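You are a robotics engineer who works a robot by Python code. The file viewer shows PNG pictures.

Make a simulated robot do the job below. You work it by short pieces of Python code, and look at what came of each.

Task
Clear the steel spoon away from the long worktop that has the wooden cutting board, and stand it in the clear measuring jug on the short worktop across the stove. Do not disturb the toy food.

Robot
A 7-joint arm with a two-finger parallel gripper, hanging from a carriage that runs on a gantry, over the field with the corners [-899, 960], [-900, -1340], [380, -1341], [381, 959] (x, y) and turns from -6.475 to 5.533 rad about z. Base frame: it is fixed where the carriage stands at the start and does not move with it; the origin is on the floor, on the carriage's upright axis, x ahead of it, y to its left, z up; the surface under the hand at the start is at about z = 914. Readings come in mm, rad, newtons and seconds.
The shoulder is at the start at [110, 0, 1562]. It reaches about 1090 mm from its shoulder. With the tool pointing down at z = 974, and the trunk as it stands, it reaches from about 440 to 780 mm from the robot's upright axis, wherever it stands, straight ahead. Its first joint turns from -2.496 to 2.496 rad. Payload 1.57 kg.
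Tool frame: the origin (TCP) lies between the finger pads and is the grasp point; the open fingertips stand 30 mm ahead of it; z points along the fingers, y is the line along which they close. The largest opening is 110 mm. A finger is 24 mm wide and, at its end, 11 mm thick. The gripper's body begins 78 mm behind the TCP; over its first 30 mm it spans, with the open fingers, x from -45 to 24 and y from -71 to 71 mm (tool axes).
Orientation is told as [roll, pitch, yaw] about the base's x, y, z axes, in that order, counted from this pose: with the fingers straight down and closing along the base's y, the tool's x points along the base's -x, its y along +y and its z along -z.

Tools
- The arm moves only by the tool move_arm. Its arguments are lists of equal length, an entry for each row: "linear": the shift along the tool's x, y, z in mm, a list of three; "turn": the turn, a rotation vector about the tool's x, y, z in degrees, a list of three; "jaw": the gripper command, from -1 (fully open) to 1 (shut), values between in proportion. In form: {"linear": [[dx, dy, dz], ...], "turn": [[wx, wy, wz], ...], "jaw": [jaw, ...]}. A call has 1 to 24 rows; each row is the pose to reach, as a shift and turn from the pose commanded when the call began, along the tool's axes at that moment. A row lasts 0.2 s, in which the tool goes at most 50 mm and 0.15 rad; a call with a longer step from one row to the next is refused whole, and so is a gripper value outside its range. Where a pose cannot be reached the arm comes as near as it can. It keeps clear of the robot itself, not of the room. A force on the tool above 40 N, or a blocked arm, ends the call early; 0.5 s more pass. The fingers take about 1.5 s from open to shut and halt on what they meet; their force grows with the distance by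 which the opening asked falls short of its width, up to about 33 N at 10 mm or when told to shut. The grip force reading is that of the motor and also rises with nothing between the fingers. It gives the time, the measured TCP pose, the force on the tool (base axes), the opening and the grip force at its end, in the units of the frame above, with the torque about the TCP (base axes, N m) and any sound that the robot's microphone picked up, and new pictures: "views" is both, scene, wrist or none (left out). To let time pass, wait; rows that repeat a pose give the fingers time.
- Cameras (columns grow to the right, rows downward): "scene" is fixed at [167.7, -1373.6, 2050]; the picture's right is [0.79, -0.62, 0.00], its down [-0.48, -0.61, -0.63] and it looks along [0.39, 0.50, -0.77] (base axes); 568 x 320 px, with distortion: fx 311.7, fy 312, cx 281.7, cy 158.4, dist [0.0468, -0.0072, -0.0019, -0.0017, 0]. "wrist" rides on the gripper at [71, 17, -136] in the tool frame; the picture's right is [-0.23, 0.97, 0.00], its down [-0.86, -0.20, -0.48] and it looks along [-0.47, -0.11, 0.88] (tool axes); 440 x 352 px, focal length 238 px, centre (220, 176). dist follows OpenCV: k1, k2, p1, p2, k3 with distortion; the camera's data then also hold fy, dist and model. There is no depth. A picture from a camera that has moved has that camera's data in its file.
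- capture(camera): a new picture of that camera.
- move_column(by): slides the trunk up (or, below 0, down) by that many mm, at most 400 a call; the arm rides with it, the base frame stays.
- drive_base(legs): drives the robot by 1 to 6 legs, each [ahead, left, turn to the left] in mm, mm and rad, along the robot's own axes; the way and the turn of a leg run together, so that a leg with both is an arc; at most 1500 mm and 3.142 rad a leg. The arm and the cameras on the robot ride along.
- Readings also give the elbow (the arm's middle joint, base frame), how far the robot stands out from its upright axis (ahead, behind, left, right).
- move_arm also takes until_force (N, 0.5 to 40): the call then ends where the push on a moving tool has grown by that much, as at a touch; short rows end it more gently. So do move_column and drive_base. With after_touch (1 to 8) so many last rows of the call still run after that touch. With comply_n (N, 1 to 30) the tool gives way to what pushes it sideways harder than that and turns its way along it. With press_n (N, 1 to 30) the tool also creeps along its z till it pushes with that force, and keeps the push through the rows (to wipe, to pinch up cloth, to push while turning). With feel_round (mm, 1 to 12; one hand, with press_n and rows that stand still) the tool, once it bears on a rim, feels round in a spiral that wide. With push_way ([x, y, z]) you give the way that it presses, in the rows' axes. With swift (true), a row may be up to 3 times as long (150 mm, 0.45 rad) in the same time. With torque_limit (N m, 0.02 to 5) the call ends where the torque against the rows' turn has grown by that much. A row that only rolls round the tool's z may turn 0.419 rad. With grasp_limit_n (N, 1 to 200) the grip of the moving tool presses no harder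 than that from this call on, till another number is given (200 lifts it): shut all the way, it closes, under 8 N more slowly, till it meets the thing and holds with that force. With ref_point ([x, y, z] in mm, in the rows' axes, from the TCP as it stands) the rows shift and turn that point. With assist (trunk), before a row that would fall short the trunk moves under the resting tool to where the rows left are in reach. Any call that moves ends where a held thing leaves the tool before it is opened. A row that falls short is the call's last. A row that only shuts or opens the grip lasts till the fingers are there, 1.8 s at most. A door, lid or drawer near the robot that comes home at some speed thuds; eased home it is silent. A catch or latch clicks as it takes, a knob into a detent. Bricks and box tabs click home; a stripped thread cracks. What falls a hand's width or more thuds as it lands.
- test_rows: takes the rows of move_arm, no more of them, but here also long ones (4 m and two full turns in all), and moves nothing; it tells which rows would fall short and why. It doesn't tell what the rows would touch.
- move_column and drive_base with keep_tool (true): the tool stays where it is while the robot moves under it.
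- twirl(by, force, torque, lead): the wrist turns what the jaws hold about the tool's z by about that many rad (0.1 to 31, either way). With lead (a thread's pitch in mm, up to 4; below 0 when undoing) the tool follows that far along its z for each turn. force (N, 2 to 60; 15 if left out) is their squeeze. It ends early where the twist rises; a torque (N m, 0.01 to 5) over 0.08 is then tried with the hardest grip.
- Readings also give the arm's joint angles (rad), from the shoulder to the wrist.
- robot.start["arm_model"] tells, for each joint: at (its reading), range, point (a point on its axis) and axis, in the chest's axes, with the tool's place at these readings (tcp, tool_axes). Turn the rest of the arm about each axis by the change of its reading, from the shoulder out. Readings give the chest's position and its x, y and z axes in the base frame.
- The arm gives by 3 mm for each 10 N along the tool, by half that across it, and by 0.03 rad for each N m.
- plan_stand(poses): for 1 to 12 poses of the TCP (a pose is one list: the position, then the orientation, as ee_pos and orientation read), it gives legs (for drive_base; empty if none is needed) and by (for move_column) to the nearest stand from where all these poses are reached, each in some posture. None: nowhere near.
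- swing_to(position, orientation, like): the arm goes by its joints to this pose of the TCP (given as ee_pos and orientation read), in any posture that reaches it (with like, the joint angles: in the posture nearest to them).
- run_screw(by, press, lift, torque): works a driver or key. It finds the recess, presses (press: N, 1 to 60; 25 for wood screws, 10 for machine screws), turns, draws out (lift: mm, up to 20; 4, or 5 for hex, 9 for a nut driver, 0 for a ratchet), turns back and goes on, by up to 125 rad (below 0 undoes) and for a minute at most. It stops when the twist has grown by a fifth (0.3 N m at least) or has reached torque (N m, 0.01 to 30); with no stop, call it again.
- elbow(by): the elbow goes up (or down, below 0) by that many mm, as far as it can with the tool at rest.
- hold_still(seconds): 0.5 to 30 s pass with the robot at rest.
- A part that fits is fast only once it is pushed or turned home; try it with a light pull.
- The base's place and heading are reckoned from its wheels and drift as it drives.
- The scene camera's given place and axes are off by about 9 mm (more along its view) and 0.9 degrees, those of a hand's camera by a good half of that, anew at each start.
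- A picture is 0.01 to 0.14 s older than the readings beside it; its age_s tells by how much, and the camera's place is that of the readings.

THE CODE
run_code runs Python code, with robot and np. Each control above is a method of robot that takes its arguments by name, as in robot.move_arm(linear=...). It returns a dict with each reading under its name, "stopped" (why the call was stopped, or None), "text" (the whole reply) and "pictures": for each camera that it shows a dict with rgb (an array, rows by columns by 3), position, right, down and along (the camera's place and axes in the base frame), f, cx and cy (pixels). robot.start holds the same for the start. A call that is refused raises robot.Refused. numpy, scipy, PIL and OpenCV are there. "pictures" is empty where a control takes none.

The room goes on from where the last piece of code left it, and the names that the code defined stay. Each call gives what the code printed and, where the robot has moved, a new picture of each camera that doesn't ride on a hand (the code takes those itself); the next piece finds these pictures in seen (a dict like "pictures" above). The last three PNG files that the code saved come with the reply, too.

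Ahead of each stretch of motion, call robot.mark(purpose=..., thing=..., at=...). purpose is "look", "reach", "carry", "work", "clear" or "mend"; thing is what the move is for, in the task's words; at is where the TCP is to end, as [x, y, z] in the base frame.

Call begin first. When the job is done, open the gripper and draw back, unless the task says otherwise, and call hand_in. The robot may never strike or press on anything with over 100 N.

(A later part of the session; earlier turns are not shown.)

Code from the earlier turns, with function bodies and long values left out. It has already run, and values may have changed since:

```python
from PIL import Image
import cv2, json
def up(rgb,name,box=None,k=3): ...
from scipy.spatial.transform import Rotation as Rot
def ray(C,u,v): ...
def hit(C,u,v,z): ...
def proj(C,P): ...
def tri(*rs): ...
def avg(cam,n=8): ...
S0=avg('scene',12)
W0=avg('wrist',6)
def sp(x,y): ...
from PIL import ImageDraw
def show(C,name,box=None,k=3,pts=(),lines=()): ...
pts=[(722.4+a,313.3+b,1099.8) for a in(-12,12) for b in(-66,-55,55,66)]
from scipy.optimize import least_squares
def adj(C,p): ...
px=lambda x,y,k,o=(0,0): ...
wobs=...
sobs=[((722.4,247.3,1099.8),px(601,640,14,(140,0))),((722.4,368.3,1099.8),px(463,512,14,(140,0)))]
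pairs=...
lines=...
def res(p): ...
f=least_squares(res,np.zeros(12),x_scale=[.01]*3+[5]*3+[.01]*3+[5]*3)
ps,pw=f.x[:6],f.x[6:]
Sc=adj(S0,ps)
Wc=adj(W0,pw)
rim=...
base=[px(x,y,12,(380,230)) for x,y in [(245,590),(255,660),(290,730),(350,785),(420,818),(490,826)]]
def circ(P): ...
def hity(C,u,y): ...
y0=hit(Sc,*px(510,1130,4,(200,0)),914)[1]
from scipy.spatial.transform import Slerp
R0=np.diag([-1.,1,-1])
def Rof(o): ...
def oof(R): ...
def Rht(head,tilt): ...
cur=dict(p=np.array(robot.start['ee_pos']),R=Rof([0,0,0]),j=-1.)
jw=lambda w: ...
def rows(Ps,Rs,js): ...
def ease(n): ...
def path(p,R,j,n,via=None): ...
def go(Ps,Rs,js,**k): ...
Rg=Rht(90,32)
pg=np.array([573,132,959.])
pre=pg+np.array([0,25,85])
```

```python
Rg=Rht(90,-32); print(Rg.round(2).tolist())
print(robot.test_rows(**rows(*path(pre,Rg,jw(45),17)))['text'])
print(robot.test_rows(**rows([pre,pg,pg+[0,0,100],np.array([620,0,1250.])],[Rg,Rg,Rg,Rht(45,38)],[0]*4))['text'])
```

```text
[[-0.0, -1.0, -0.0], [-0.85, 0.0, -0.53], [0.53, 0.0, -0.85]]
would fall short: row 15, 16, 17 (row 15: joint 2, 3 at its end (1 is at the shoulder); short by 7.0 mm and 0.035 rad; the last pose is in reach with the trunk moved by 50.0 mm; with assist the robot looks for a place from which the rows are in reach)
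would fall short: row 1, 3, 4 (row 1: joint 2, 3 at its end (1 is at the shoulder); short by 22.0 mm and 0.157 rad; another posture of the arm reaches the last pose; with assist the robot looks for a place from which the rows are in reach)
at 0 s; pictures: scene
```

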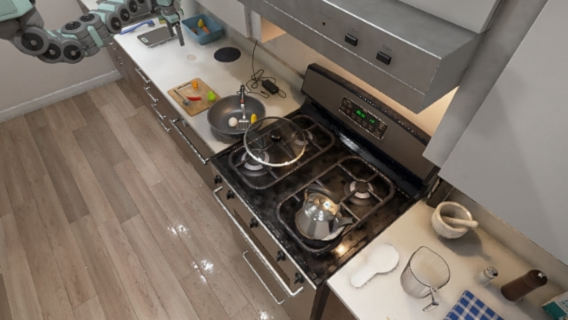

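```python
am=robot.start['arm_model'];q0=np.array(am['at']);lim=np.array(am['range']);PT=np.array(am['point']);AX=np.array(am['axis']);G=np.linalg.norm(AX,axis=1)
def fk(q):
    R=np.eye(3);t=np.zeros(3);pts=[]
    for i in range(7):
        pts.append(R@PT[i]+t);Ri=cv2.Rodrigues(AX[i]*(q[i]-q0[i]))[0];t=t+R@(PT[i]-Ri@PT[i]);R=R@Ri
    return R@np.array(am['tcp'])+t,R@np.array(am['tool_axes']).T,np.array(pts)
mid=lim.mean(1);half=(lim[:,1]-lim[:,0])/2
def ik(p,R,base=(0,0,0,1477),qs=q0):
    B=Rot.from_euler('z',base[2]).as_matrix();o=np.array([base[0],base[1],base[3]]);pl=B.T@(np.array(p)-o);Rl=B.T@R
    def r(q):
        a,b,_=fk(q);return np.r_[a-pl,300*cv2.Rodrigues(b@Rl.T)[0][:,0],1.0*((q-mid)/half)**3]
    s=least_squares(r,np.clip(qs,lim[:,0]+1e-4,lim[:,1]-1e-4),bounds=(lim[:,0],lim[:,1]),max_nfev=150)
    return s.x,np.linalg.norm(s.fun[:6]),np.abs((s.x-mid)/half).max(),fk(s.x)[2]@B.T+o
np.set_printoptions(precision=2,suppress=True,linewidth=170)
seq=[(pre,Rg),(pg,Rg),(pg+[0,0,80],Rg),((600,100,1150),Rht(70,0)),((620,50,1260),Rht(40,38))]
for b in [(0,0,0,1477),(0,0,0,1570),(-100,0,0,1477),(-100,100,0,1477),(0,-150,0,1477),(-60,-100,0,1477)]:
    print(b);q=q0
    for p,R in seq:
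        q,e,m,P=ik(p,R,b,q);print('  ',q,round(e,1),round(m,2),P[3].round())
for b in [(0,-1300,0,1477),(100,-1300,0,1477),(0,-1100,0,1477),(100,-1100,0,1477),(0,-1300,0,1570)]:
  for h in (0,40):
    print(b,h);q=q0
    for z in (1260,1085):
        q,e,m,P=ik((750,-1360,z),Rht(h,38),b,q);print('  ',q,round(e,1),round(m,2),P[3].round())
```

```text
(0, 0, 0, 1477)
   [-0.09  0.57 -0.41 -0.21 -0.25 -0.43 -0.56] 0.0 0.86 [ 483.  238. 1445.]
   [-0.06  0.49 -0.39 -0.19 -0.46 -0.4  -0.45] 0.0 0.78 [ 504.  220. 1369.]
   [-0.04  0.57 -0.43 -0.22 -0.26 -0.41 -0.56] 0.0 0.86 [ 488.  225. 1444.]
   [-0.21  0.65  0.03 -0.28 -0.03 -0.29 -1.04] 60.3 1.0 [ 552.   93. 1539.]
   [-0.13  0.65  0.47 -0.3   0.65 -0.3  -2.01] 150.9 1.0 [ 485. -150. 1502.]
(0, 0, 0, 1570)
   [ 0.05  0.46 -0.47 -0.14 -0.49 -0.47 -0.45] 0.0 0.75 [ 491.  204. 1438.]
   [-0.09  0.39 -0.33 -0.12 -0.66 -0.43 -0.45] 0.0 0.63 [ 499.  207. 1365.]
   [ 0.    0.47 -0.42 -0.17 -0.49 -0.42 -0.44] 0.0 0.74 [ 502.  207. 1446.]
   [ 0.32  0.64 -0.43 -0.27  0.39 -0.26 -1.  ] 0.0 0.99 [ 526.   83. 1596.]
   [ 1.08  0.65 -0.63 -0.3   1.76 -0.25 -2.04] 94.3 1.0 [ 474. -126. 1568.]
(-100, 0, 0, 1477)
   [-0.21  0.53 -0.23 -0.11 -0.43 -0.51 -0.81] 0.0 0.78 [ 428.  219. 1404.]
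   [-0.49  0.46  0.01 -0.08 -0.5  -0.46 -0.93] 0.0 0.68 [ 426.  231. 1327.]
   [-0.62  0.53  0.1  -0.12 -0.52 -0.46 -0.98] 0.0 0.78 [ 421.  241. 1404.]
   [-0.79  0.63  0.46 -0.06 -0.25 -0.5  -1.32] 0.0 0.97 [ 401.  119. 1490.]
   [-0.76  0.65  0.63  0.05  0.22 -0.58 -1.18] 64.7 1.0 [ 377.   26. 1475.]
(-100, 100, 0, 1477)
   [ 0.12  0.54 -0.37 -0.15 -0.41 -0.46 -0.8 ] 0.0 0.81 [ 440.  240. 1420.]
   [ 0.11  0.47 -0.33 -0.12 -0.59 -0.44 -0.77] 0.0 0.67 [ 451.  223. 1344.]
   [ 0.17  0.54 -0.39 -0.15 -0.42 -0.45 -0.81] 0.0 0.81 [ 443.  223. 1419.]
   [ 0.81  0.65 -0.56 -0.05  0.33 -0.51 -0.95] 0.0 1.0 [ 406.   45. 1486.]
   [ 1.31  0.65 -0.63  0.04  0.82 -0.46 -0.68] 38.8 1.0 [ 334. -108. 1475.]
(0, -150, 0, 1477)
   [-0.59  0.53 -0.14 -0.11 -0.34 -0.53 -0.62] 0.0 0.78 [ 451.  185. 1407.]
   [-0.7   0.47 -0.04 -0.08 -0.4  -0.5  -0.67] 0.0 0.73 [ 451.  183. 1333.]
   [-0.81  0.53  0.04 -0.14 -0.41 -0.49 -0.71] 0.0 0.79 [ 446.  192. 1413.]
   [-1.36  0.65  0.63 -0.03 -0.35 -0.53 -1.1 ] 3.6 1.0 [ 399.   78. 1475.]
   [-1.19  0.65  0.63  0.11 -0.02 -0.63 -0.81] 130.9 1.0 [ 432.   28. 1475.]
(-60, -100, 0, 1477)
   [-0.42  0.51 -0.18 -0.07 -0.39 -0.55 -0.74] 0.0 0.81 [ 430.  186. 1390.]
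   [-0.6   0.45 -0.03 -0.04 -0.45 -0.52 -0.82] 0.0 0.76 [ 424.  190. 1314.]
   [-0.69  0.52  0.04 -0.1  -0.45 -0.5  -0.85] 0.0 0.77 [ 424.  201. 1398.]
   [-1.    0.65  0.49 -0.08 -0.3  -0.49 -1.13] 0.0 1.0 [ 406.   82. 1499.]
   [-1.    0.65  0.63  0.07  0.11 -0.59 -0.97] 94.2 1.0 [ 400.   14. 1475.]
(0, -1300, 0, 1477) 0
   [ 1.11  0.65 -0.63  0.08  0.29 -0.48  0.25] 72.8 1.0 [  470. -1437.  1475.]
   [ 0.75  0.62 -0.48 -0.24  0.54 -0.04 -0.23] 0.0 0.95 [  524. -1375.  1479.]
(0, -1300, 0, 1477) 40
   [ 1.3   0.65 -0.63  0.04  0.78 -0.44 -0.67] 14.3 1.0 [  437. -1505.  1475.]
   [ 1.23  0.51 -0.62 -0.05  0.48 -0.3  -0.92] 0.0 0.99 [  456. -1502.  1391.]
(100, -1300, 0, 1477) 0
   [ 1.21  0.65 -0.63  0.14  0.44 -0.6   0.25] 146.1 1.0 [  554. -1474.  1475.]
   [ 0.78  0.64 -0.63 -0.3   0.26  0.02  0.31] 32.4 1.0 [  596. -1314.  1473.]
(100, -1300, 0, 1477) 40
   [ 1.4   0.65 -0.63  0.05  0.9  -0.51 -0.74] 86.8 1.0 [  515. -1535.  1475.]
   [ 1.27  0.62 -0.63 -0.3   1.72 -0.23 -2.2 ] 12.7 1.0 [  546. -1497.  1462.]
(0, -1100, 0, 1477) 0
   [ 1.47  0.65 -0.63  0.05  0.47 -0.42 -0.13] 17.0 1.0 [  399. -1356.  1475.]
   [ 1.35  0.53 -0.61 -0.06  0.17 -0.23 -0.22] 0.0 0.97 [  428. -1348.  1407.]
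(0, -1100, 0, 1477) 40
   [ 1.24  0.62 -0.39 -0.01  0.8  -0.48 -1.14] 0.0 0.95 [  423. -1407.  1487.]
   [ 1.19  0.48 -0.36  0.    0.55 -0.42 -1.29] 0.0 0.69 [  437. -1415.  1361.]
(100, -1100, 0, 1477) 0
   [ 1.62  0.65 -0.63  0.07  0.63 -0.48 -0.26] 82.0 1.0 [  456. -1397.  1475.]
   [ 1.54  0.6  -0.63 -0.23  1.44 -0.12 -1.53] 10.0 1.0 [  481. -1384.  1449.]
(100, -1100, 0, 1477) 40
   [ 1.72  0.65 -0.63  0.03  0.95 -0.5  -1.06] 6.2 1.0 [  425. -1420.  1475.]
   [ 1.56  0.53 -0.56 -0.08  0.72 -0.35 -1.45] 0.0 0.89 [  460. -1433.  1404.]
(0, -1300, 0, 1570) 0
   [ 1.06  0.65 -0.63 -0.27  2.02 -0.06 -1.67] 41.8 1.0 [  476. -1421.  1568.]
   [ 1.06  0.42 -0.51 -0.19  1.43  0.06 -1.65] 0.0 0.81 [  484. -1488.  1409.]
(0, -1300, 0, 1570) 40
   [ 1.19  0.65 -0.59 -0.11  0.96 -0.3  -1.11] 0.0 1.0 [  458. -1484.  1574.]
   [ 1.09  0.43 -0.5  -0.06  0.38 -0.25 -1.09] 0.0 0.79 [  480. -1507.  1419.]
at 0 s; pictures: none, as the robot has not moved
```

```python
Rg=Rht(90,-32)
for off in ([0,35,60],[0,40,68],[8,40,75]):
    pre=pg+np.array(off);a=path(pre,Rg,jw(45),17)
    print(off,robot.test_rows(**rows(a[0]+[pg],a[1]+[Rg],a[2]+[0]))['text'])
for b in [(-100,-1200,0,1577),(-100,-1100,0,1577),(-50,-1100,0,1577),(-150,-1250,0,1577)]:
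  for h in (20,45):
    print(b,h);q=np.array([-0.06,0.49,-0.39,-0.19,-0.46,-0.4,-0.45])
    for z in (1260,1085):
        q,e,m,P=ik((750,-1360,z),Rht(h,38),b,q);print('  ',q,round(e,1),round(m,2),P[3].round(),P[5].round())
```

```text
[0, 35, 60] every row is in reach
[0, 40, 68] every row is in reach
[8, 40, 75] every row is in reach
(-100, -1200, 0, 1577) 20
   [ 0.89  0.57 -0.36 -0.04  0.49 -0.32 -0.68] 0.0 0.85 [  412. -1407.  1544.] [  615. -1409.  1444.]
   [ 0.75  0.41 -0.24  0.04  0.31 -0.31 -0.8 ] 0.0 0.56 [  418. -1398.  1379.] [  615. -1409.  1269.]
(-100, -1200, 0, 1577) 45
   [ 0.72  0.51 -0.17  0.06  0.59 -0.5  -1.13] 0.0 0.74 [  427. -1431.  1480.] [  649. -1461.  1444.]
   [ 0.47  0.39  0.01  0.1   0.64 -0.45 -1.34] 21.9 0.66 [  419. -1400.  1352.] [  626. -1448.  1275.]
(-100, -1100, 0, 1577) 20
   [ 0.67  0.55 -0.08 -0.04  0.56 -0.37 -1.01] 0.0 0.83 [  416. -1353.  1535.] [  615. -1409.  1444.]
   [ 0.56  0.39  0.    0.1   0.55 -0.39 -1.01] 13.5 0.58 [  402. -1331.  1350.] [  603. -1400.  1272.]
(-100, -1100, 0, 1577) 45
   [ 0.58  0.49  0.02  0.09  0.65 -0.55 -1.28] 25.4 0.8 [  411. -1362.  1462.] [  622. -1444.  1444.]
   [ 0.59  0.4   0.01  0.1   0.64 -0.46 -1.43] 55.7 0.67 [  394. -1349.  1358.] [  595. -1422.  1284.]
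(-50, -1100, 0, 1577) 20
   [ 0.96  0.59 -0.26 -0.1   0.69 -0.31 -1.07] 0.0 0.89 [  429. -1375.  1568.] [  615. -1409.  1444.]
   [ 0.78  0.45 -0.11 -0.03  0.62 -0.29 -1.24] 0.0 0.62 [  443. -1375.  1411.] [  615. -1409.  1269.]
(-50, -1100, 0, 1577) 45
   [ 0.77  0.53 -0.08  0.01  0.65 -0.5  -1.38] 0.0 0.78 [  443. -1390.  1506.] [  649. -1461.  1444.]
   [ 0.63  0.39  0.02  0.09  0.66 -0.48 -1.48] 22.2 0.71 [  431. -1365.  1353.] [  628. -1445.  1276.]
(-150, -1250, 0, 1577) 20
   [ 0.74  0.5  -0.32  0.08  0.25 -0.41 -0.46] 0.0 0.73 [  391. -1413.  1477.] [  615. -1409.  1444.]
   [ 0.32  0.39 -0.    0.11  0.43 -0.36 -0.76] 8.5 0.53 [  396. -1379.  1349.] [  606. -1405.  1270.]
(-150, -1250, 0, 1577) 45
   [ 0.37  0.49  0.02  0.1   0.61 -0.51 -1.1 ] 14.4 0.76 [  409. -1418.  1461.] [  632. -1455.  1443.]
   [ 0.37  0.4   0.01  0.1   0.61 -0.42 -1.24] 46.0 0.62 [  388. -1409.  1356.] [  599. -1438.  1280.]
at 0 s; pictures: scene
```

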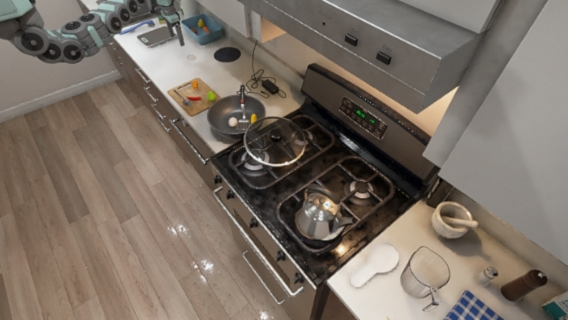

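```python
pre=pg+np.array([0,38,62])
robot.mark(purpose='reach',thing='steel spoon',at=pg.tolist())
r=go(*path(pre,Rg,jw(44),17))
W1r=avg('wrist',5);W1=adj(W1r,pw);S1=adj(avg('scene',5),ps)
show(W1,'w.png',None,3,[(573.8,161.2,930),(572.7,81.8,935)])
show(S1,'s.png',(110,0,330,180),6,[cur['p']+30*Rg[:,2]+s*27*Rg[:,1] for s in(-1,1)])
```

```text
time_s: 3.8
ee_pos: [573.5, 170.8, 1021.8]
orientation: [0.002, 0.558, 1.571]
force: [-0.5, 0.7, 0.0]
torque: [0.02, -0.03, 0.01]
gripper_width: 43.6
gripper_force: 0.0
joint angles: [0.159, 0.649, -0.628, -0.199, 0.066, -0.463, -0.613]
elbow: [456.5, 213.9, 1409.4]
joints allow a turn about the tool's z of: [3.491, -2.269]
trunk travel left (down, up): [-495.0, 100.0]
robot x, y, heading: [2.2, -2.7, -0.002]
stands out: [638.0, 140.0, 372.0, 114.0]
chest position: [0.1, 1.3, 1476.5]
chest axes: [[1.0, -0.0001, 0.0], [0.0001, 1.0, 0.0], [0.0, 0.0, 1.0]]
at 4 s; pictures: scene, w.png, s.png
```

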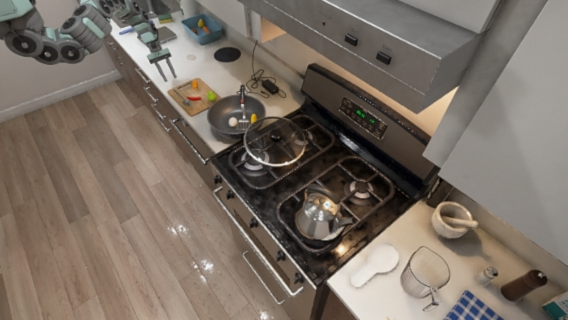

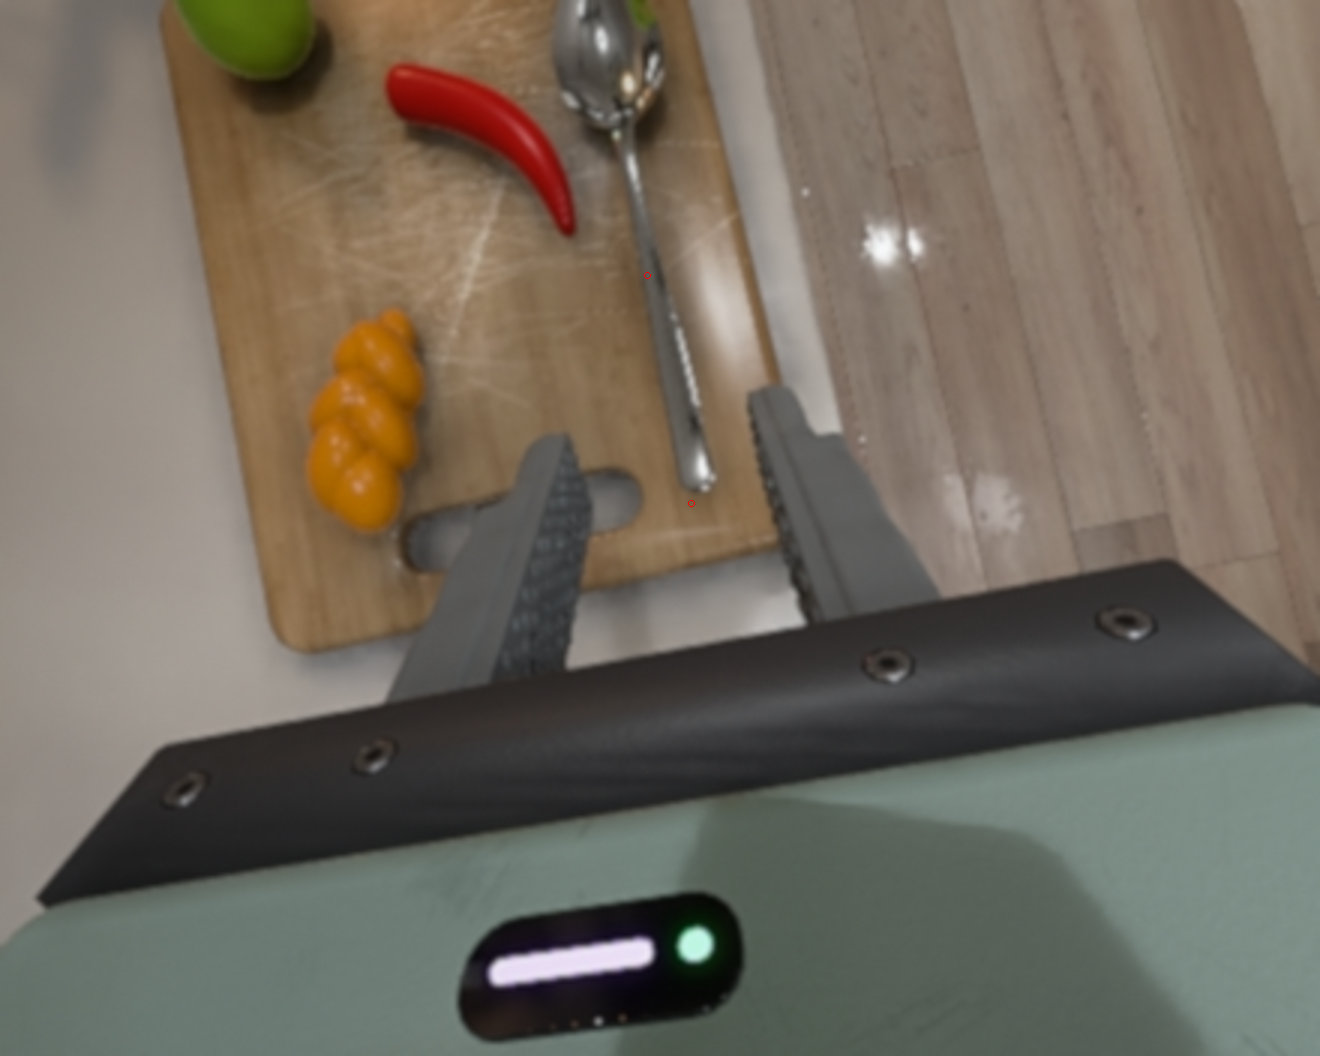

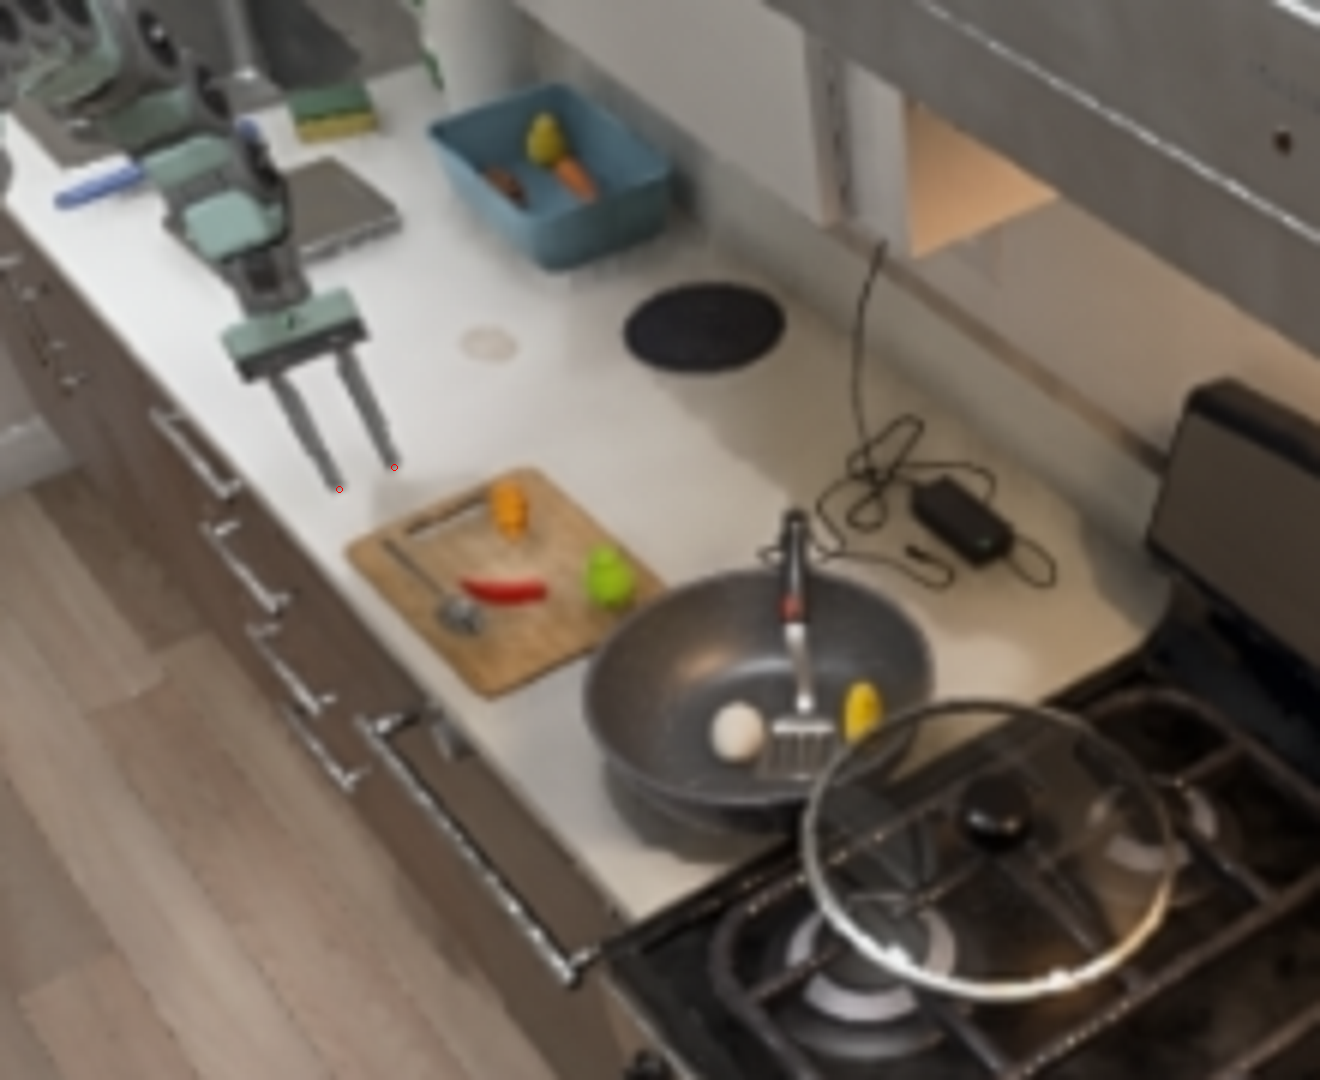

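```python
for n,a,b in [('hend',(195,18),(702,492)),('slotR',(222,78),(643,494)),('slotL',(322,303),(401,545)),('corner',(415,397),(290,647)),('chili',(12,162),(570,236)),('otip',(123,310),(393,310))]:
    print(n,tri(ray(Wc,*px(*a,3)),ray(W1,*px(*b,3))))
for z in (924,930,936):
    print(z,[hit(W1,*px(*u,3),z).round(1).tolist() for u in [(702,492),(688,430),(668,340),(645,240),(622,135),(608,50),(553,50),(664,50)]])
show(Wc,'a.png',(0,0,150,150),8);show(W1,'b.png',(150,0,290,200),6)
```

```text
hend (array([570.53, 156.17, 916.96]), [0.486051896399562, 0.48605189639973245])
slotR (array([591.33, 152.52, 911.42]), [0.8073089212878095, 0.8073089212877512])
slotL (array([685.39, 153.07, 914.87]), [1.3330203779085639, 1.333020377908749])
corner (array([736.74, 181.21, 917.59]), [0.8983270137244482, 0.8983270137244455])
chili (array([599.02,  52.93, 919.21]), [0.14525359627059897, 0.14525359627043155])
otip (array([665.79,  70.05, 929.87]), [1.176549726805622, 1.1765497268057175])
924 [[569.8, 157.2, 924.0], [570.3, 134.7, 924.0], [570.8, 101.6, 924.0], [571.7, 64.0, 924.0], [572.3, 23.7, 924.0], [571.1, -9.1, 924.0], [591.0, -15.0, 924.0], [551.2, -3.2, 924.0]]
930 [[569.6, 157.9, 930.0], [570.0, 135.9, 930.0], [570.5, 103.6, 930.0], [571.4, 66.9, 930.0], [571.9, 27.6, 930.0], [570.8, -4.4, 930.0], [590.2, -10.2, 930.0], [551.4, 1.3, 930.0]]
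936 [[569.3, 158.6, 936.0], [569.7, 137.1, 936.0], [570.2, 105.6, 936.0], [571.1, 69.8, 936.0], [571.6, 31.4, 936.0], [570.5, 0.2, 936.0], [589.4, -5.4, 936.0], [551.6, 5.9, 936.0]]
at 4 s; pictures: a.png, b.png
```

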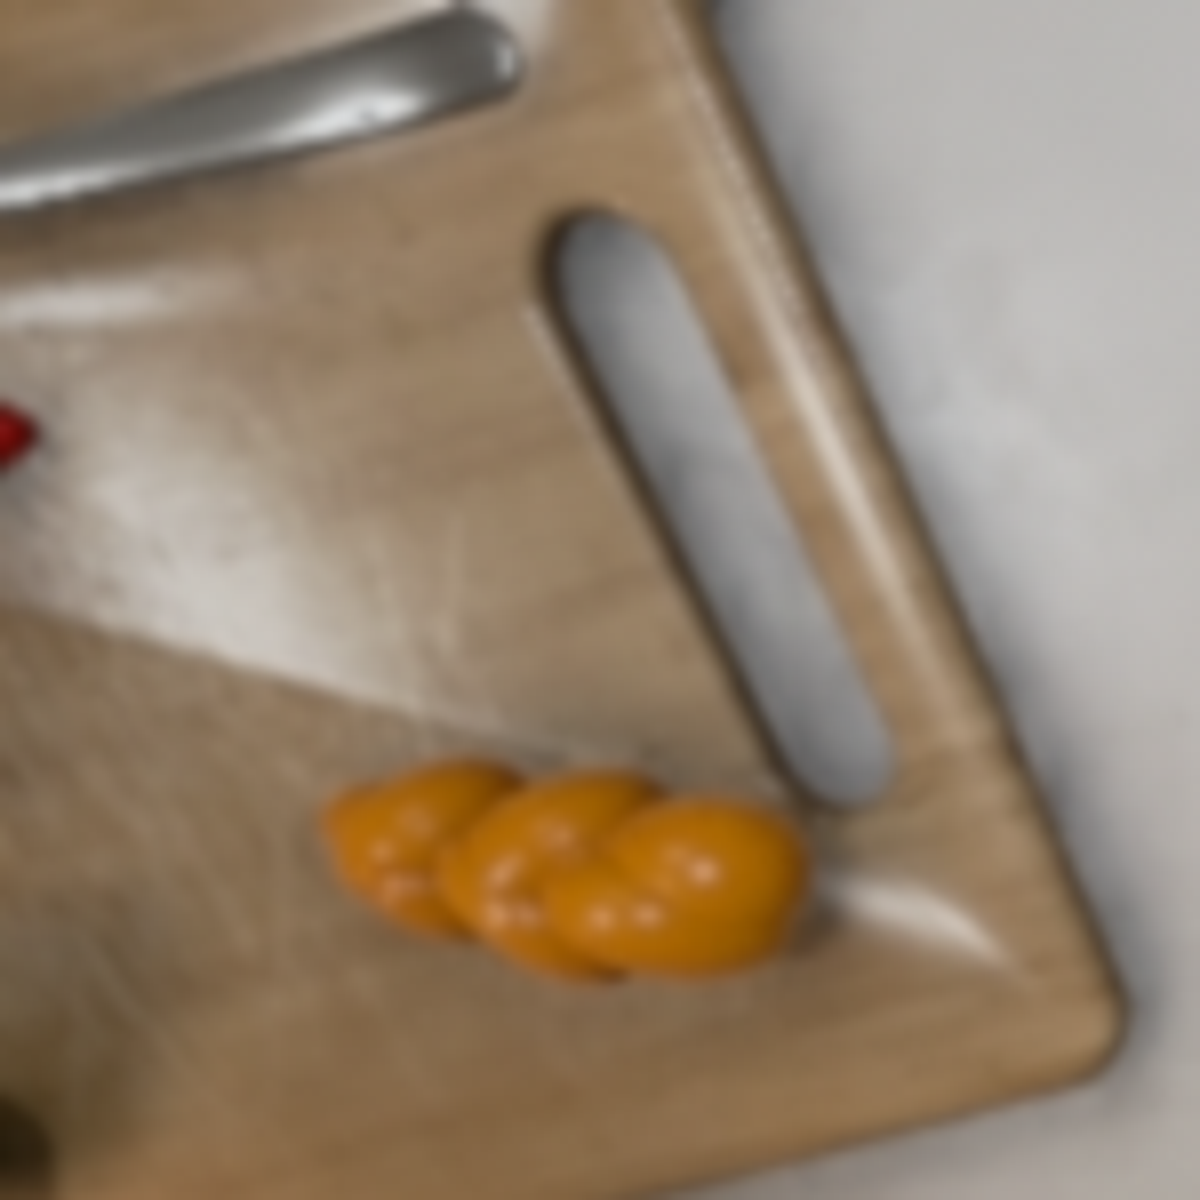

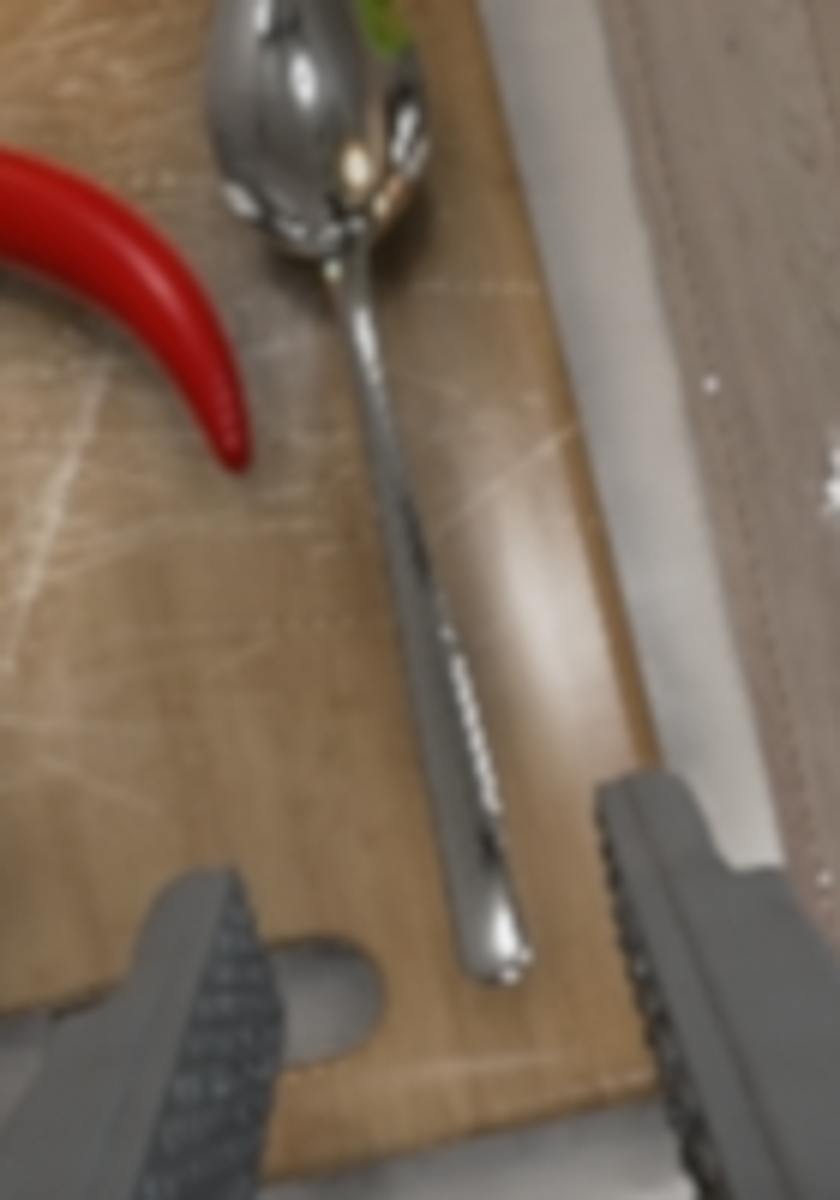

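```python
Rg=Rht(91,-28)
p1=np.array([570.5,119,965.])
Ps,Rs,js=path(p1,Rg,jw(34),8,via=[571,128,990])
for i in range(1,17): Ps.append(p1-[0,0,1.3*i]);Rs.append(Rg);js.append(jw(34))
r=go(Ps,Rs,js,until_force=2.5)
W2=adj(avg('wrist',5),pw);show(W2,'w.png',None,3)
```

```text
time_s: 5.2
ee_pos: [573.2, 151.0, 1004.7]
orientation: [0.008, 0.546, 1.574]
force: [0.2, 0.3, 0.6]
torque: [0.0, 0.0, 0.02]
gripper_width: 33.6
gripper_force: 0.0
joint angles: [0.182, 0.651, -0.637, -0.218, 0.079, -0.433, -0.63]
elbow: [458.0, 207.3, 1402.0]
out of reach, approached as far as the arm can: row 3 (row 3: joint 2, 3 at its end (1 is at the shoulder); short by 8.0 mm and 0.017 rad)
joints allow a turn about the tool's z of: [3.491, -2.269]
trunk travel left (down, up): [-495.0, 100.0]
robot x, y, heading: [2.2, -2.7, -0.002]
stands out: [640.0, 140.0, 351.0, 114.0]
chest position: [0.1, 1.3, 1476.5]
chest axes: [[1.0, 0.0, 0.0], [0.0, 1.0, 0.0], [0.0, 0.0, 1.0]]
at 5 s; pictures: scene, w.png
```

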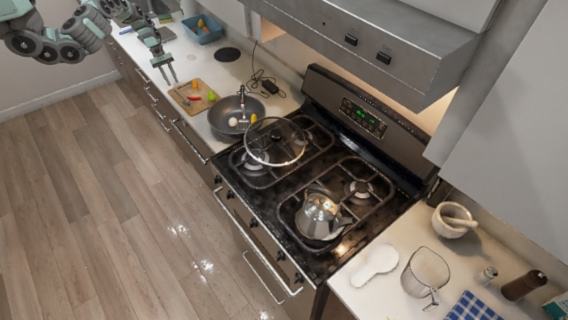

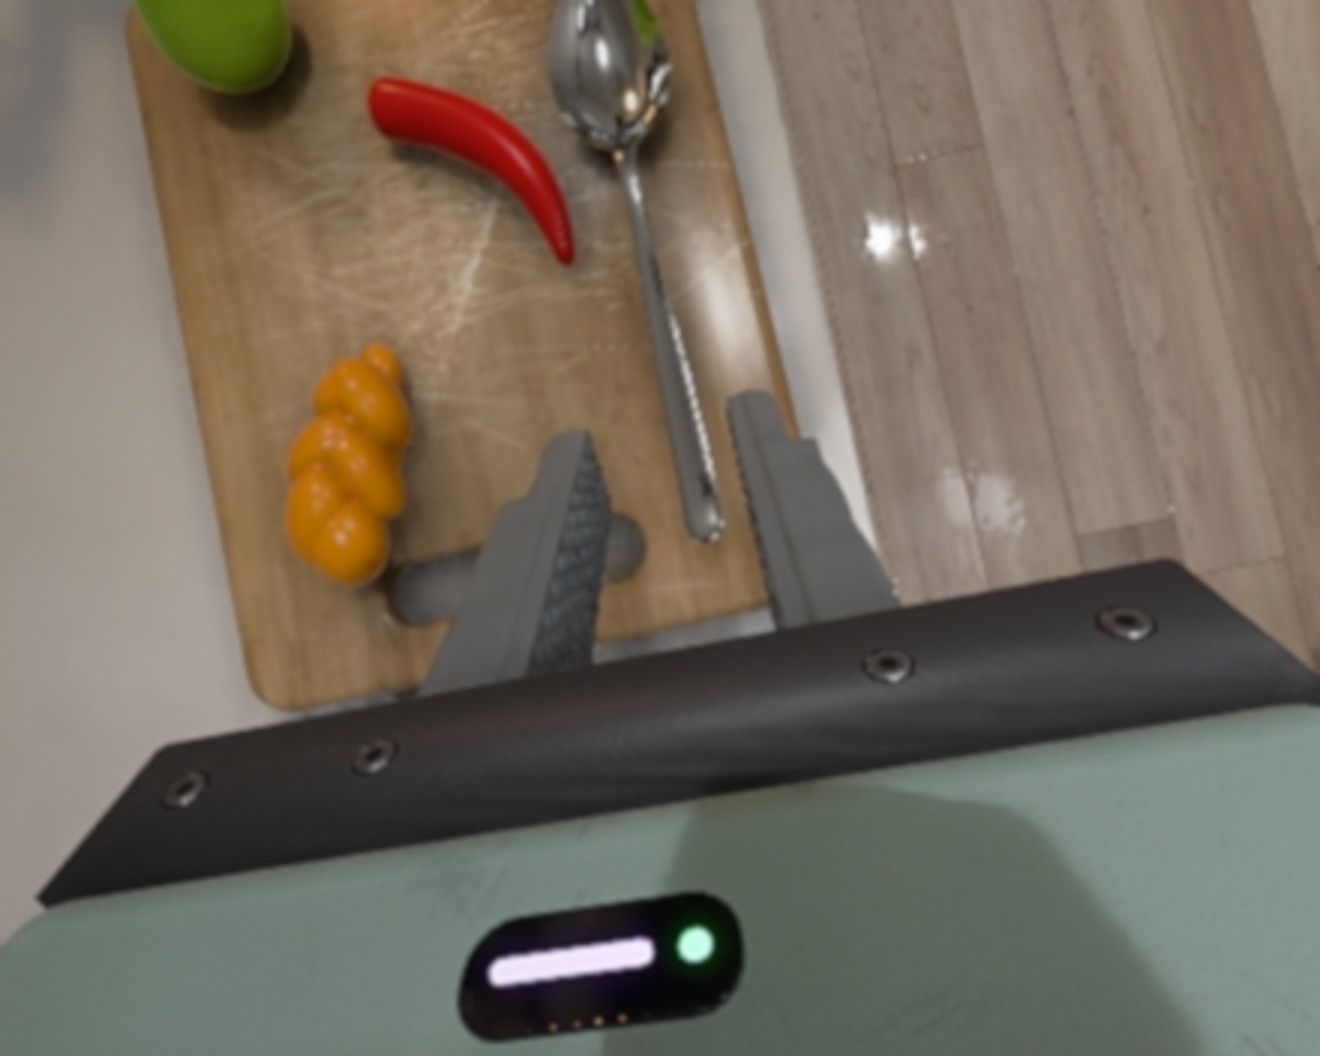

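```python
print(r['stopped'],[k for k in r])
cur.update(p=np.array(r['ee_pos']),R=Rof(r['orientation']))
def desc(p1,Rg,n=6,via=None):
    Ps,Rs,js=path(p1,Rg,jw(34),n,via=via)
    for i in range(1,17): Ps.append(p1-[0,0,1.3*i]);Rs.append(Rg);js.append(jw(34))
    return Ps,Rs,js
for t,y in ((-28,119),(-31,122)):
    print(t,robot.test_rows(**rows(*desc(np.array([570.5,y,965.]),Rht(91,t))))['text'])
q=np.array(r['joint angles']);print(fk(q)[0]+[0,0,1477],fk(q)[2][3]+[0,0,1477])
for n,a,b,c in [('hend',(195,18),(702,492),(708,542)),('corner',(415,397),(290,647),(268,703)),('chili',(12,162),(570,236),(567,265))]:
    print(n,tri(ray(Wc,*px(*a,3)),ray(W1,*px(*b,3)),ray(W2,*px(*c,3))))
```

```text
None ['stopped', 'text', 'time_s', 'ee_pos', 'orientation', 'force', 'torque', 'gripper_width', 'gripper_force', 'joint angles', 'elbow', 'out of reach, approached as far as the arm can', "joints allow a turn about the tool's z of", 'trunk travel left (down, up)', 'robot x, y, heading', 'stands out', 'chest position', 'chest axes', 'pictures']
-28 every row is in reach
-31 every row is in reach
[ 529.81  127.64 1079.12] [ 431.38  207.63 1476.33]
hend (array([570.98, 156.38, 917.81]), [0.17029542331035605, 0.8925344740539124, 0.7445366852575227])
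corner (array([736.72, 181.24, 917.63]), [0.906701517216607, 0.8903082225815651, 0.027336057969927007])
chili (array([599.29,  53.93, 920.68]), [0.03717219536555591, 0.613129047551946, 0.5782400339433217])
at 5 s; pictures: scene
```

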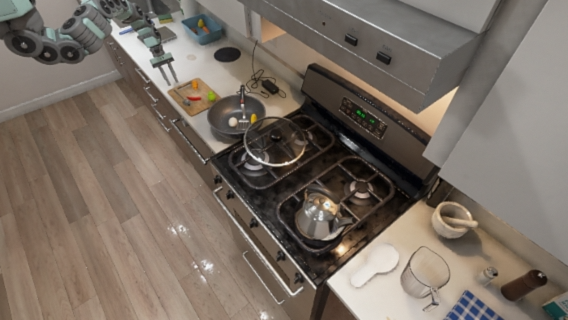

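```python
def go(Ps,Rs,js,**k):
    r=robot.move_arm(**rows(Ps,Rs,js),**k)
    if r['stopped'] or 'out of reach' in r['text']: cur.update(p=np.array(r['ee_pos']),R=Rof(r['orientation']),j=js[-1])
    else: cur.update(p=np.array(Ps[-1]),R=Rs[-1],j=js[-1])
    print(r['text']);return r
a=desc(np.array([571,119,960.]),Rg)
t=robot.test_rows(**rows(*a))['text'];print(t)
if t.startswith('every'):
    r=go(*a,until_force=2.5)
    W3=adj(avg('wrist',5),pw);show(W3,'w.png',None,3)
```

```text
every row is in reach
time_s: 8.8
ee_pos: [573.5, 119.8, 957.1]
orientation: [-0.006, 0.492, 1.585]
force: [-0.2, 0.4, 0.5]
torque: [-0.03, 0.03, 0.01]
gripper_width: 33.6
gripper_force: 0.1
joint angles: [0.197, 0.641, -0.63, -0.264, 0.061, -0.347, -0.654]
elbow: [467.7, 191.2, 1377.3]
joints allow a turn about the tool's z of: [3.665, -2.269]
trunk travel left (down, up): [-494.0, 101.0]
robot x, y, heading: [2.2, -2.7, -0.002]
stands out: [635.0, 140.0, 310.0, 114.0]
chest position: [0.1, 1.3, 1476.5]
chest axes: [[1.0, 0.0, 0.0], [0.0, 1.0, 0.0], [0.0, 0.0, 1.0]]
stopped in row 10: the force on the tool changed by as much as was asked; the commanded pose now lies on the row's line, as far along as the tool got
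at 9 s; pictures: scene, w.png
```

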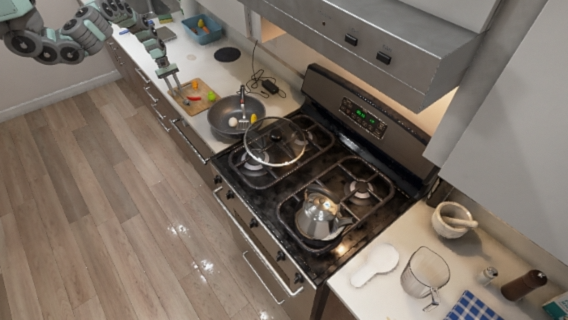

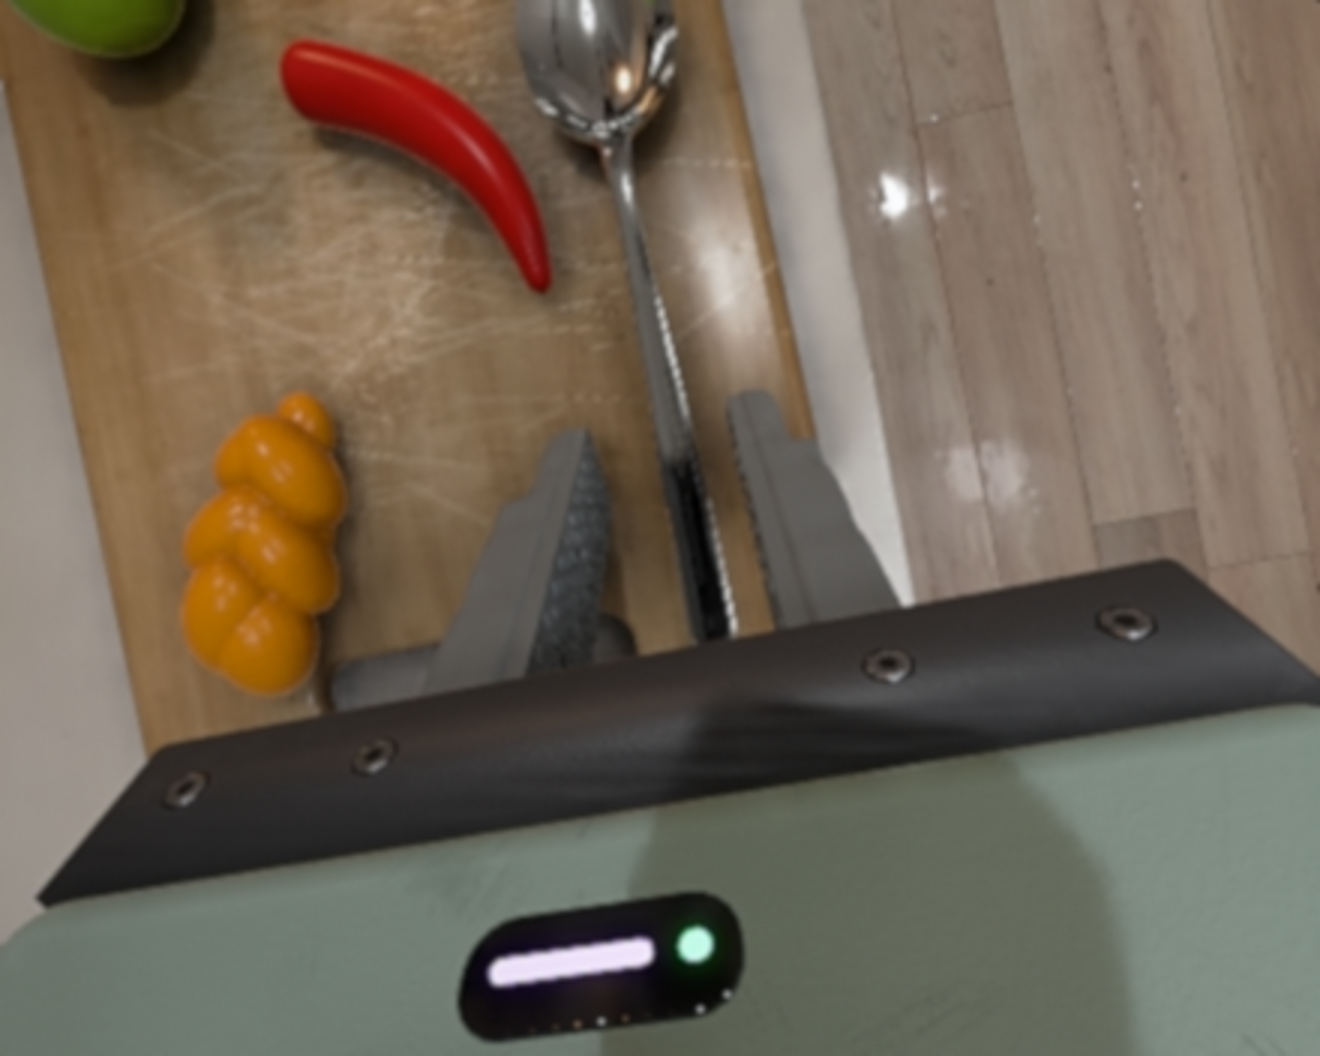

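```python
def ortho(C,z,x0=545,x1=730,y0=20,y1=125,st=.5):
    X,Y=np.meshgrid(np.arange(x0,x1,st),np.arange(y0,y1,st));Q=np.stack([X,Y,X*0+z],-1)-C['position']
    d=Q@C['along'];u=C['cx']+C['f']*(Q@C['right'])/d;v=C['cy']+C['f']*(Q@C['down'])/d
    return cv2.remap(C['rgb'].astype(np.float32),u.astype(np.float32),v.astype(np.float32),cv2.INTER_CUBIC)
def cen(C,kind):
    a=C['rgb'];R_,G_,B_=a[...,0],a[...,1],a[...,2]
    m=(R_>3*G_)&(R_>60) if kind=='red' else (R_>6*B_)&(R_>90)&(G_>.4*R_)&(G_<.8*R_)
    m=cv2.morphologyEx(m.astype(np.uint8),cv2.MORPH_CLOSE,np.ones((5,5)))
    c=max(cv2.findContours(m,cv2.RETR_EXTERNAL,cv2.CHAIN_APPROX_NONE)[0],key=cv2.contourArea);M=cv2.moments(c);return M['m10']/M['m00'],M['m01']/M['m00']
print(tri(*[ray(C,*cen(C,'or')) for C in(Wc,W1,W2,W3)]),tri(*[ray(C,*cen(C,'or')) for C in(W1,W2,W3)]))
print(tri(ray(W1,*px(570,236,3)),ray(W3,*px(540,293,3))))
for z in (915,920,925,930):
    print(z,hit(W1,*px(235,400,3),z),hit(W1,*px(757,300,3),z),hit(W3,*px(95,480,3),z),hit(W3,*px(795,350,3),z))
def hp(a):
    g=a.mean(2);return cv2.GaussianBlur(g,(0,0),1)-cv2.GaussianBlur(g,(0,0),6)
for z in range(908,936,3):
    a=hp(ortho(W1,z,595,655,58,100));b=hp(ortho(W3,z,595,655,58,100));print(z,round(np.corrcoef(a.ravel(),b.ravel())[0,1],2),end='; ')
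```

```text
(array([682.95, 109.02, 930.91]), [1.9850748324480298, 0.5886688702206444, 0.8533103199044526, 0.5849883683151962]) (array([683.59, 108.5 , 930.81]), [0.15377002193765754, 0.2452043571215674, 0.1053574579424541])
(array([597.48,  58.32, 929.57]), [0.21686657382995306, 0.21686657383005628])
915 [744.09  81.64 915.  ] [536.67  91.79 915.  ] [744.72  76.96 915.  ] [536.25  82.99 915.  ]
920 [740.5   83.64 920.  ] [537.1   93.59 920.  ] [739.86  78.17 920.  ] [536.8   84.04 920.  ]
925 [736.9   85.64 925.  ] [537.53  95.39 925.  ] [735.    79.37 925.  ] [537.35  85.09 925.  ]
930 [733.3   87.64 930.  ] [537.96  97.19 930.  ] [730.13  80.58 930.  ] [537.9   86.14 930.  ]
908 0.02; 911 0.16; 914 0.35; 917 0.56; 920 0.72; 923 0.77; 926 0.68; 929 0.51; 932 0.41; 935 0.36;
at 9 s; pictures: none, as the robot has not moved
```

```python
p=cur['p']+[-2.3,0,0];R=cur['R']
r=go([p,p,p,p],[R]*4,[jw(28),1,1,1])
W4=adj(avg('wrist',5),pw);show(W4,'w.png',None,3)
gp=np.array(r['ee_pos']);gR=Rof(r['orientation'])
```

```text
time_s: 10.0
ee_pos: [569.5, 119.8, 956.4]
orientation: [-0.006, 0.491, 1.585]
force: [0.7, 0.6, 0.1]
mean force: [0.4, 0.24, 0.14]
torque: [0.04, 0.03, -0.03]
gripper_width: 10.1
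gripper_force: 32.9
joint angles: [0.199, 0.644, -0.639, -0.267, 0.082, -0.344, -0.658]
elbow: [463.5, 190.9, 1379.4]
joints allow a turn about the tool's z of: [3.665, -2.269]
trunk travel left (down, up): [-494.0, 101.0]
robot x, y, heading: [2.2, -2.7, -0.002]
stands out: [632.0, 140.0, 310.0, 114.0]
chest position: [0.1, 1.3, 1476.5]
chest axes: [[1.0, 0.0, 0.0], [0.0, 1.0, 0.0], [0.0, 0.0, 1.0]]
at 10 s; pictures: scene, w.png
```

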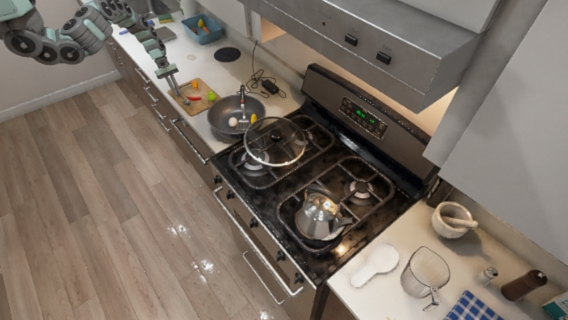

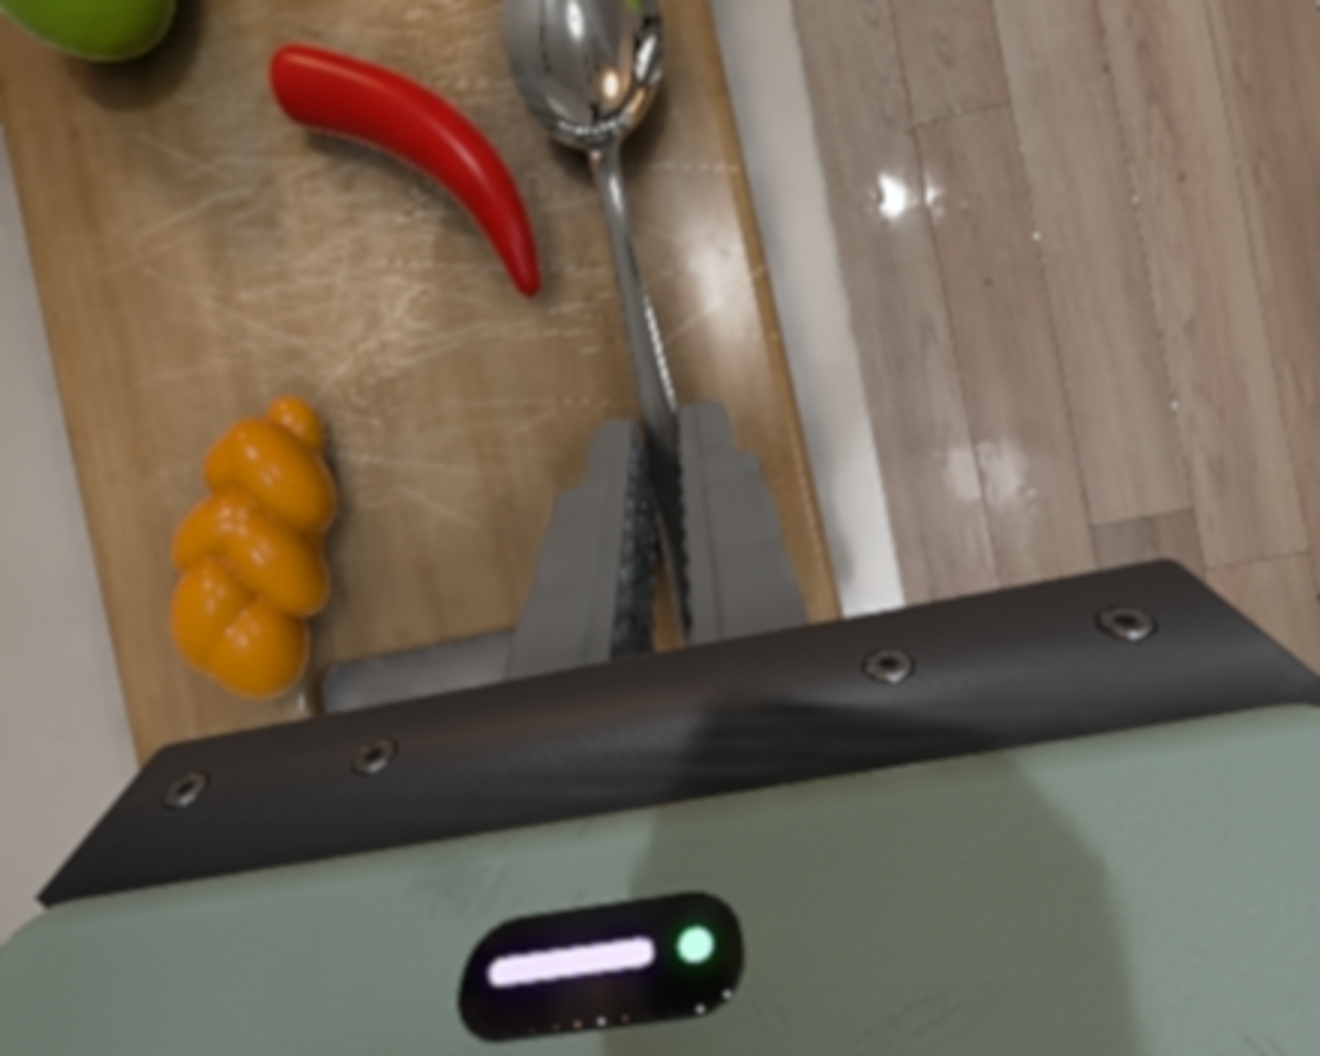

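```python
robot.mark(purpose='carry',thing='steel spoon',at=[750,-1365,1090])
r=robot.move_column(by=99);print(r['text'])
cur.update(p=np.array(r['ee_pos']),R=Rof(r['orientation']))
W5=adj(avg('wrist',5),pw);show(W5,'w.png',None,3)
S2=adj(avg('scene',6),ps);show(S2,'s.png',(130,20,290,150),8)
for h in (0,20,40):
  o=list(oof(Rht(h,42)))
  for X,Y in [(750,-100),(800,-100),(850,-100),(900,-100),(800,-250),(850,-250)]:
    t=robot.plan_stand(poses=[[X,Y,1255]+o,[X,Y,1085]+o]);print(h,X,Y,t.get('legs'),t.get('by'))
```

```text
time_s: 11.8
ee_pos: [569.9, 121.1, 1055.3]
orientation: [-0.004, 0.489, 1.587]
force: [0.8, -0.7, -0.8]
torque: [0.08, -0.01, -0.02]
gripper_width: 10.1
gripper_force: 33.3
joint angles: [0.176, 0.646, -0.627, -0.274, 0.086, -0.337, -0.663]
elbow: [462.6, 197.9, 1480.7]
trunk travel left (down, up): [-593.0, 2.0]
robot x, y, heading: [2.2, -2.7, -0.002]
stands out: [632.0, 140.0, 310.0, 114.0]
chest position: [0.6, 0.2, 1574.9]
chest axes: [[1.0, 0.0, 0.0], [0.0, 1.0, 0.0], [0.0, 0.0, 1.0]]
0 750 -100 [] 0.0
0 800 -100 [] 0.0
0 850 -100 [] -100.0
0 900 -100 [] -200.0
0 800 -250 [] -100.0
0 850 -250 [] -200.0
20 750 -100 [] 0.0
20 800 -100 [] 0.0
20 850 -100 [] -100.0
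20 900 -100 [[75.0, 0.0, 0.0]] -100.0
20 800 -250 [] -100.0
20 850 -250 [[75.0, 0.0, 0.0]] -100.0
40 750 -100 [] 0.0
40 800 -100 [] -100.0
40 850 -100 [] -200.0
40 900 -100 [[75.0, -75.0, 0.0]] -100.0
40 800 -250 [[75.0, 0.0, 0.0]] -100.0
40 850 -250 [[75.0, -75.0, 0.0]] -100.0
at 12 s; pictures: scene, w.png, s.png
```

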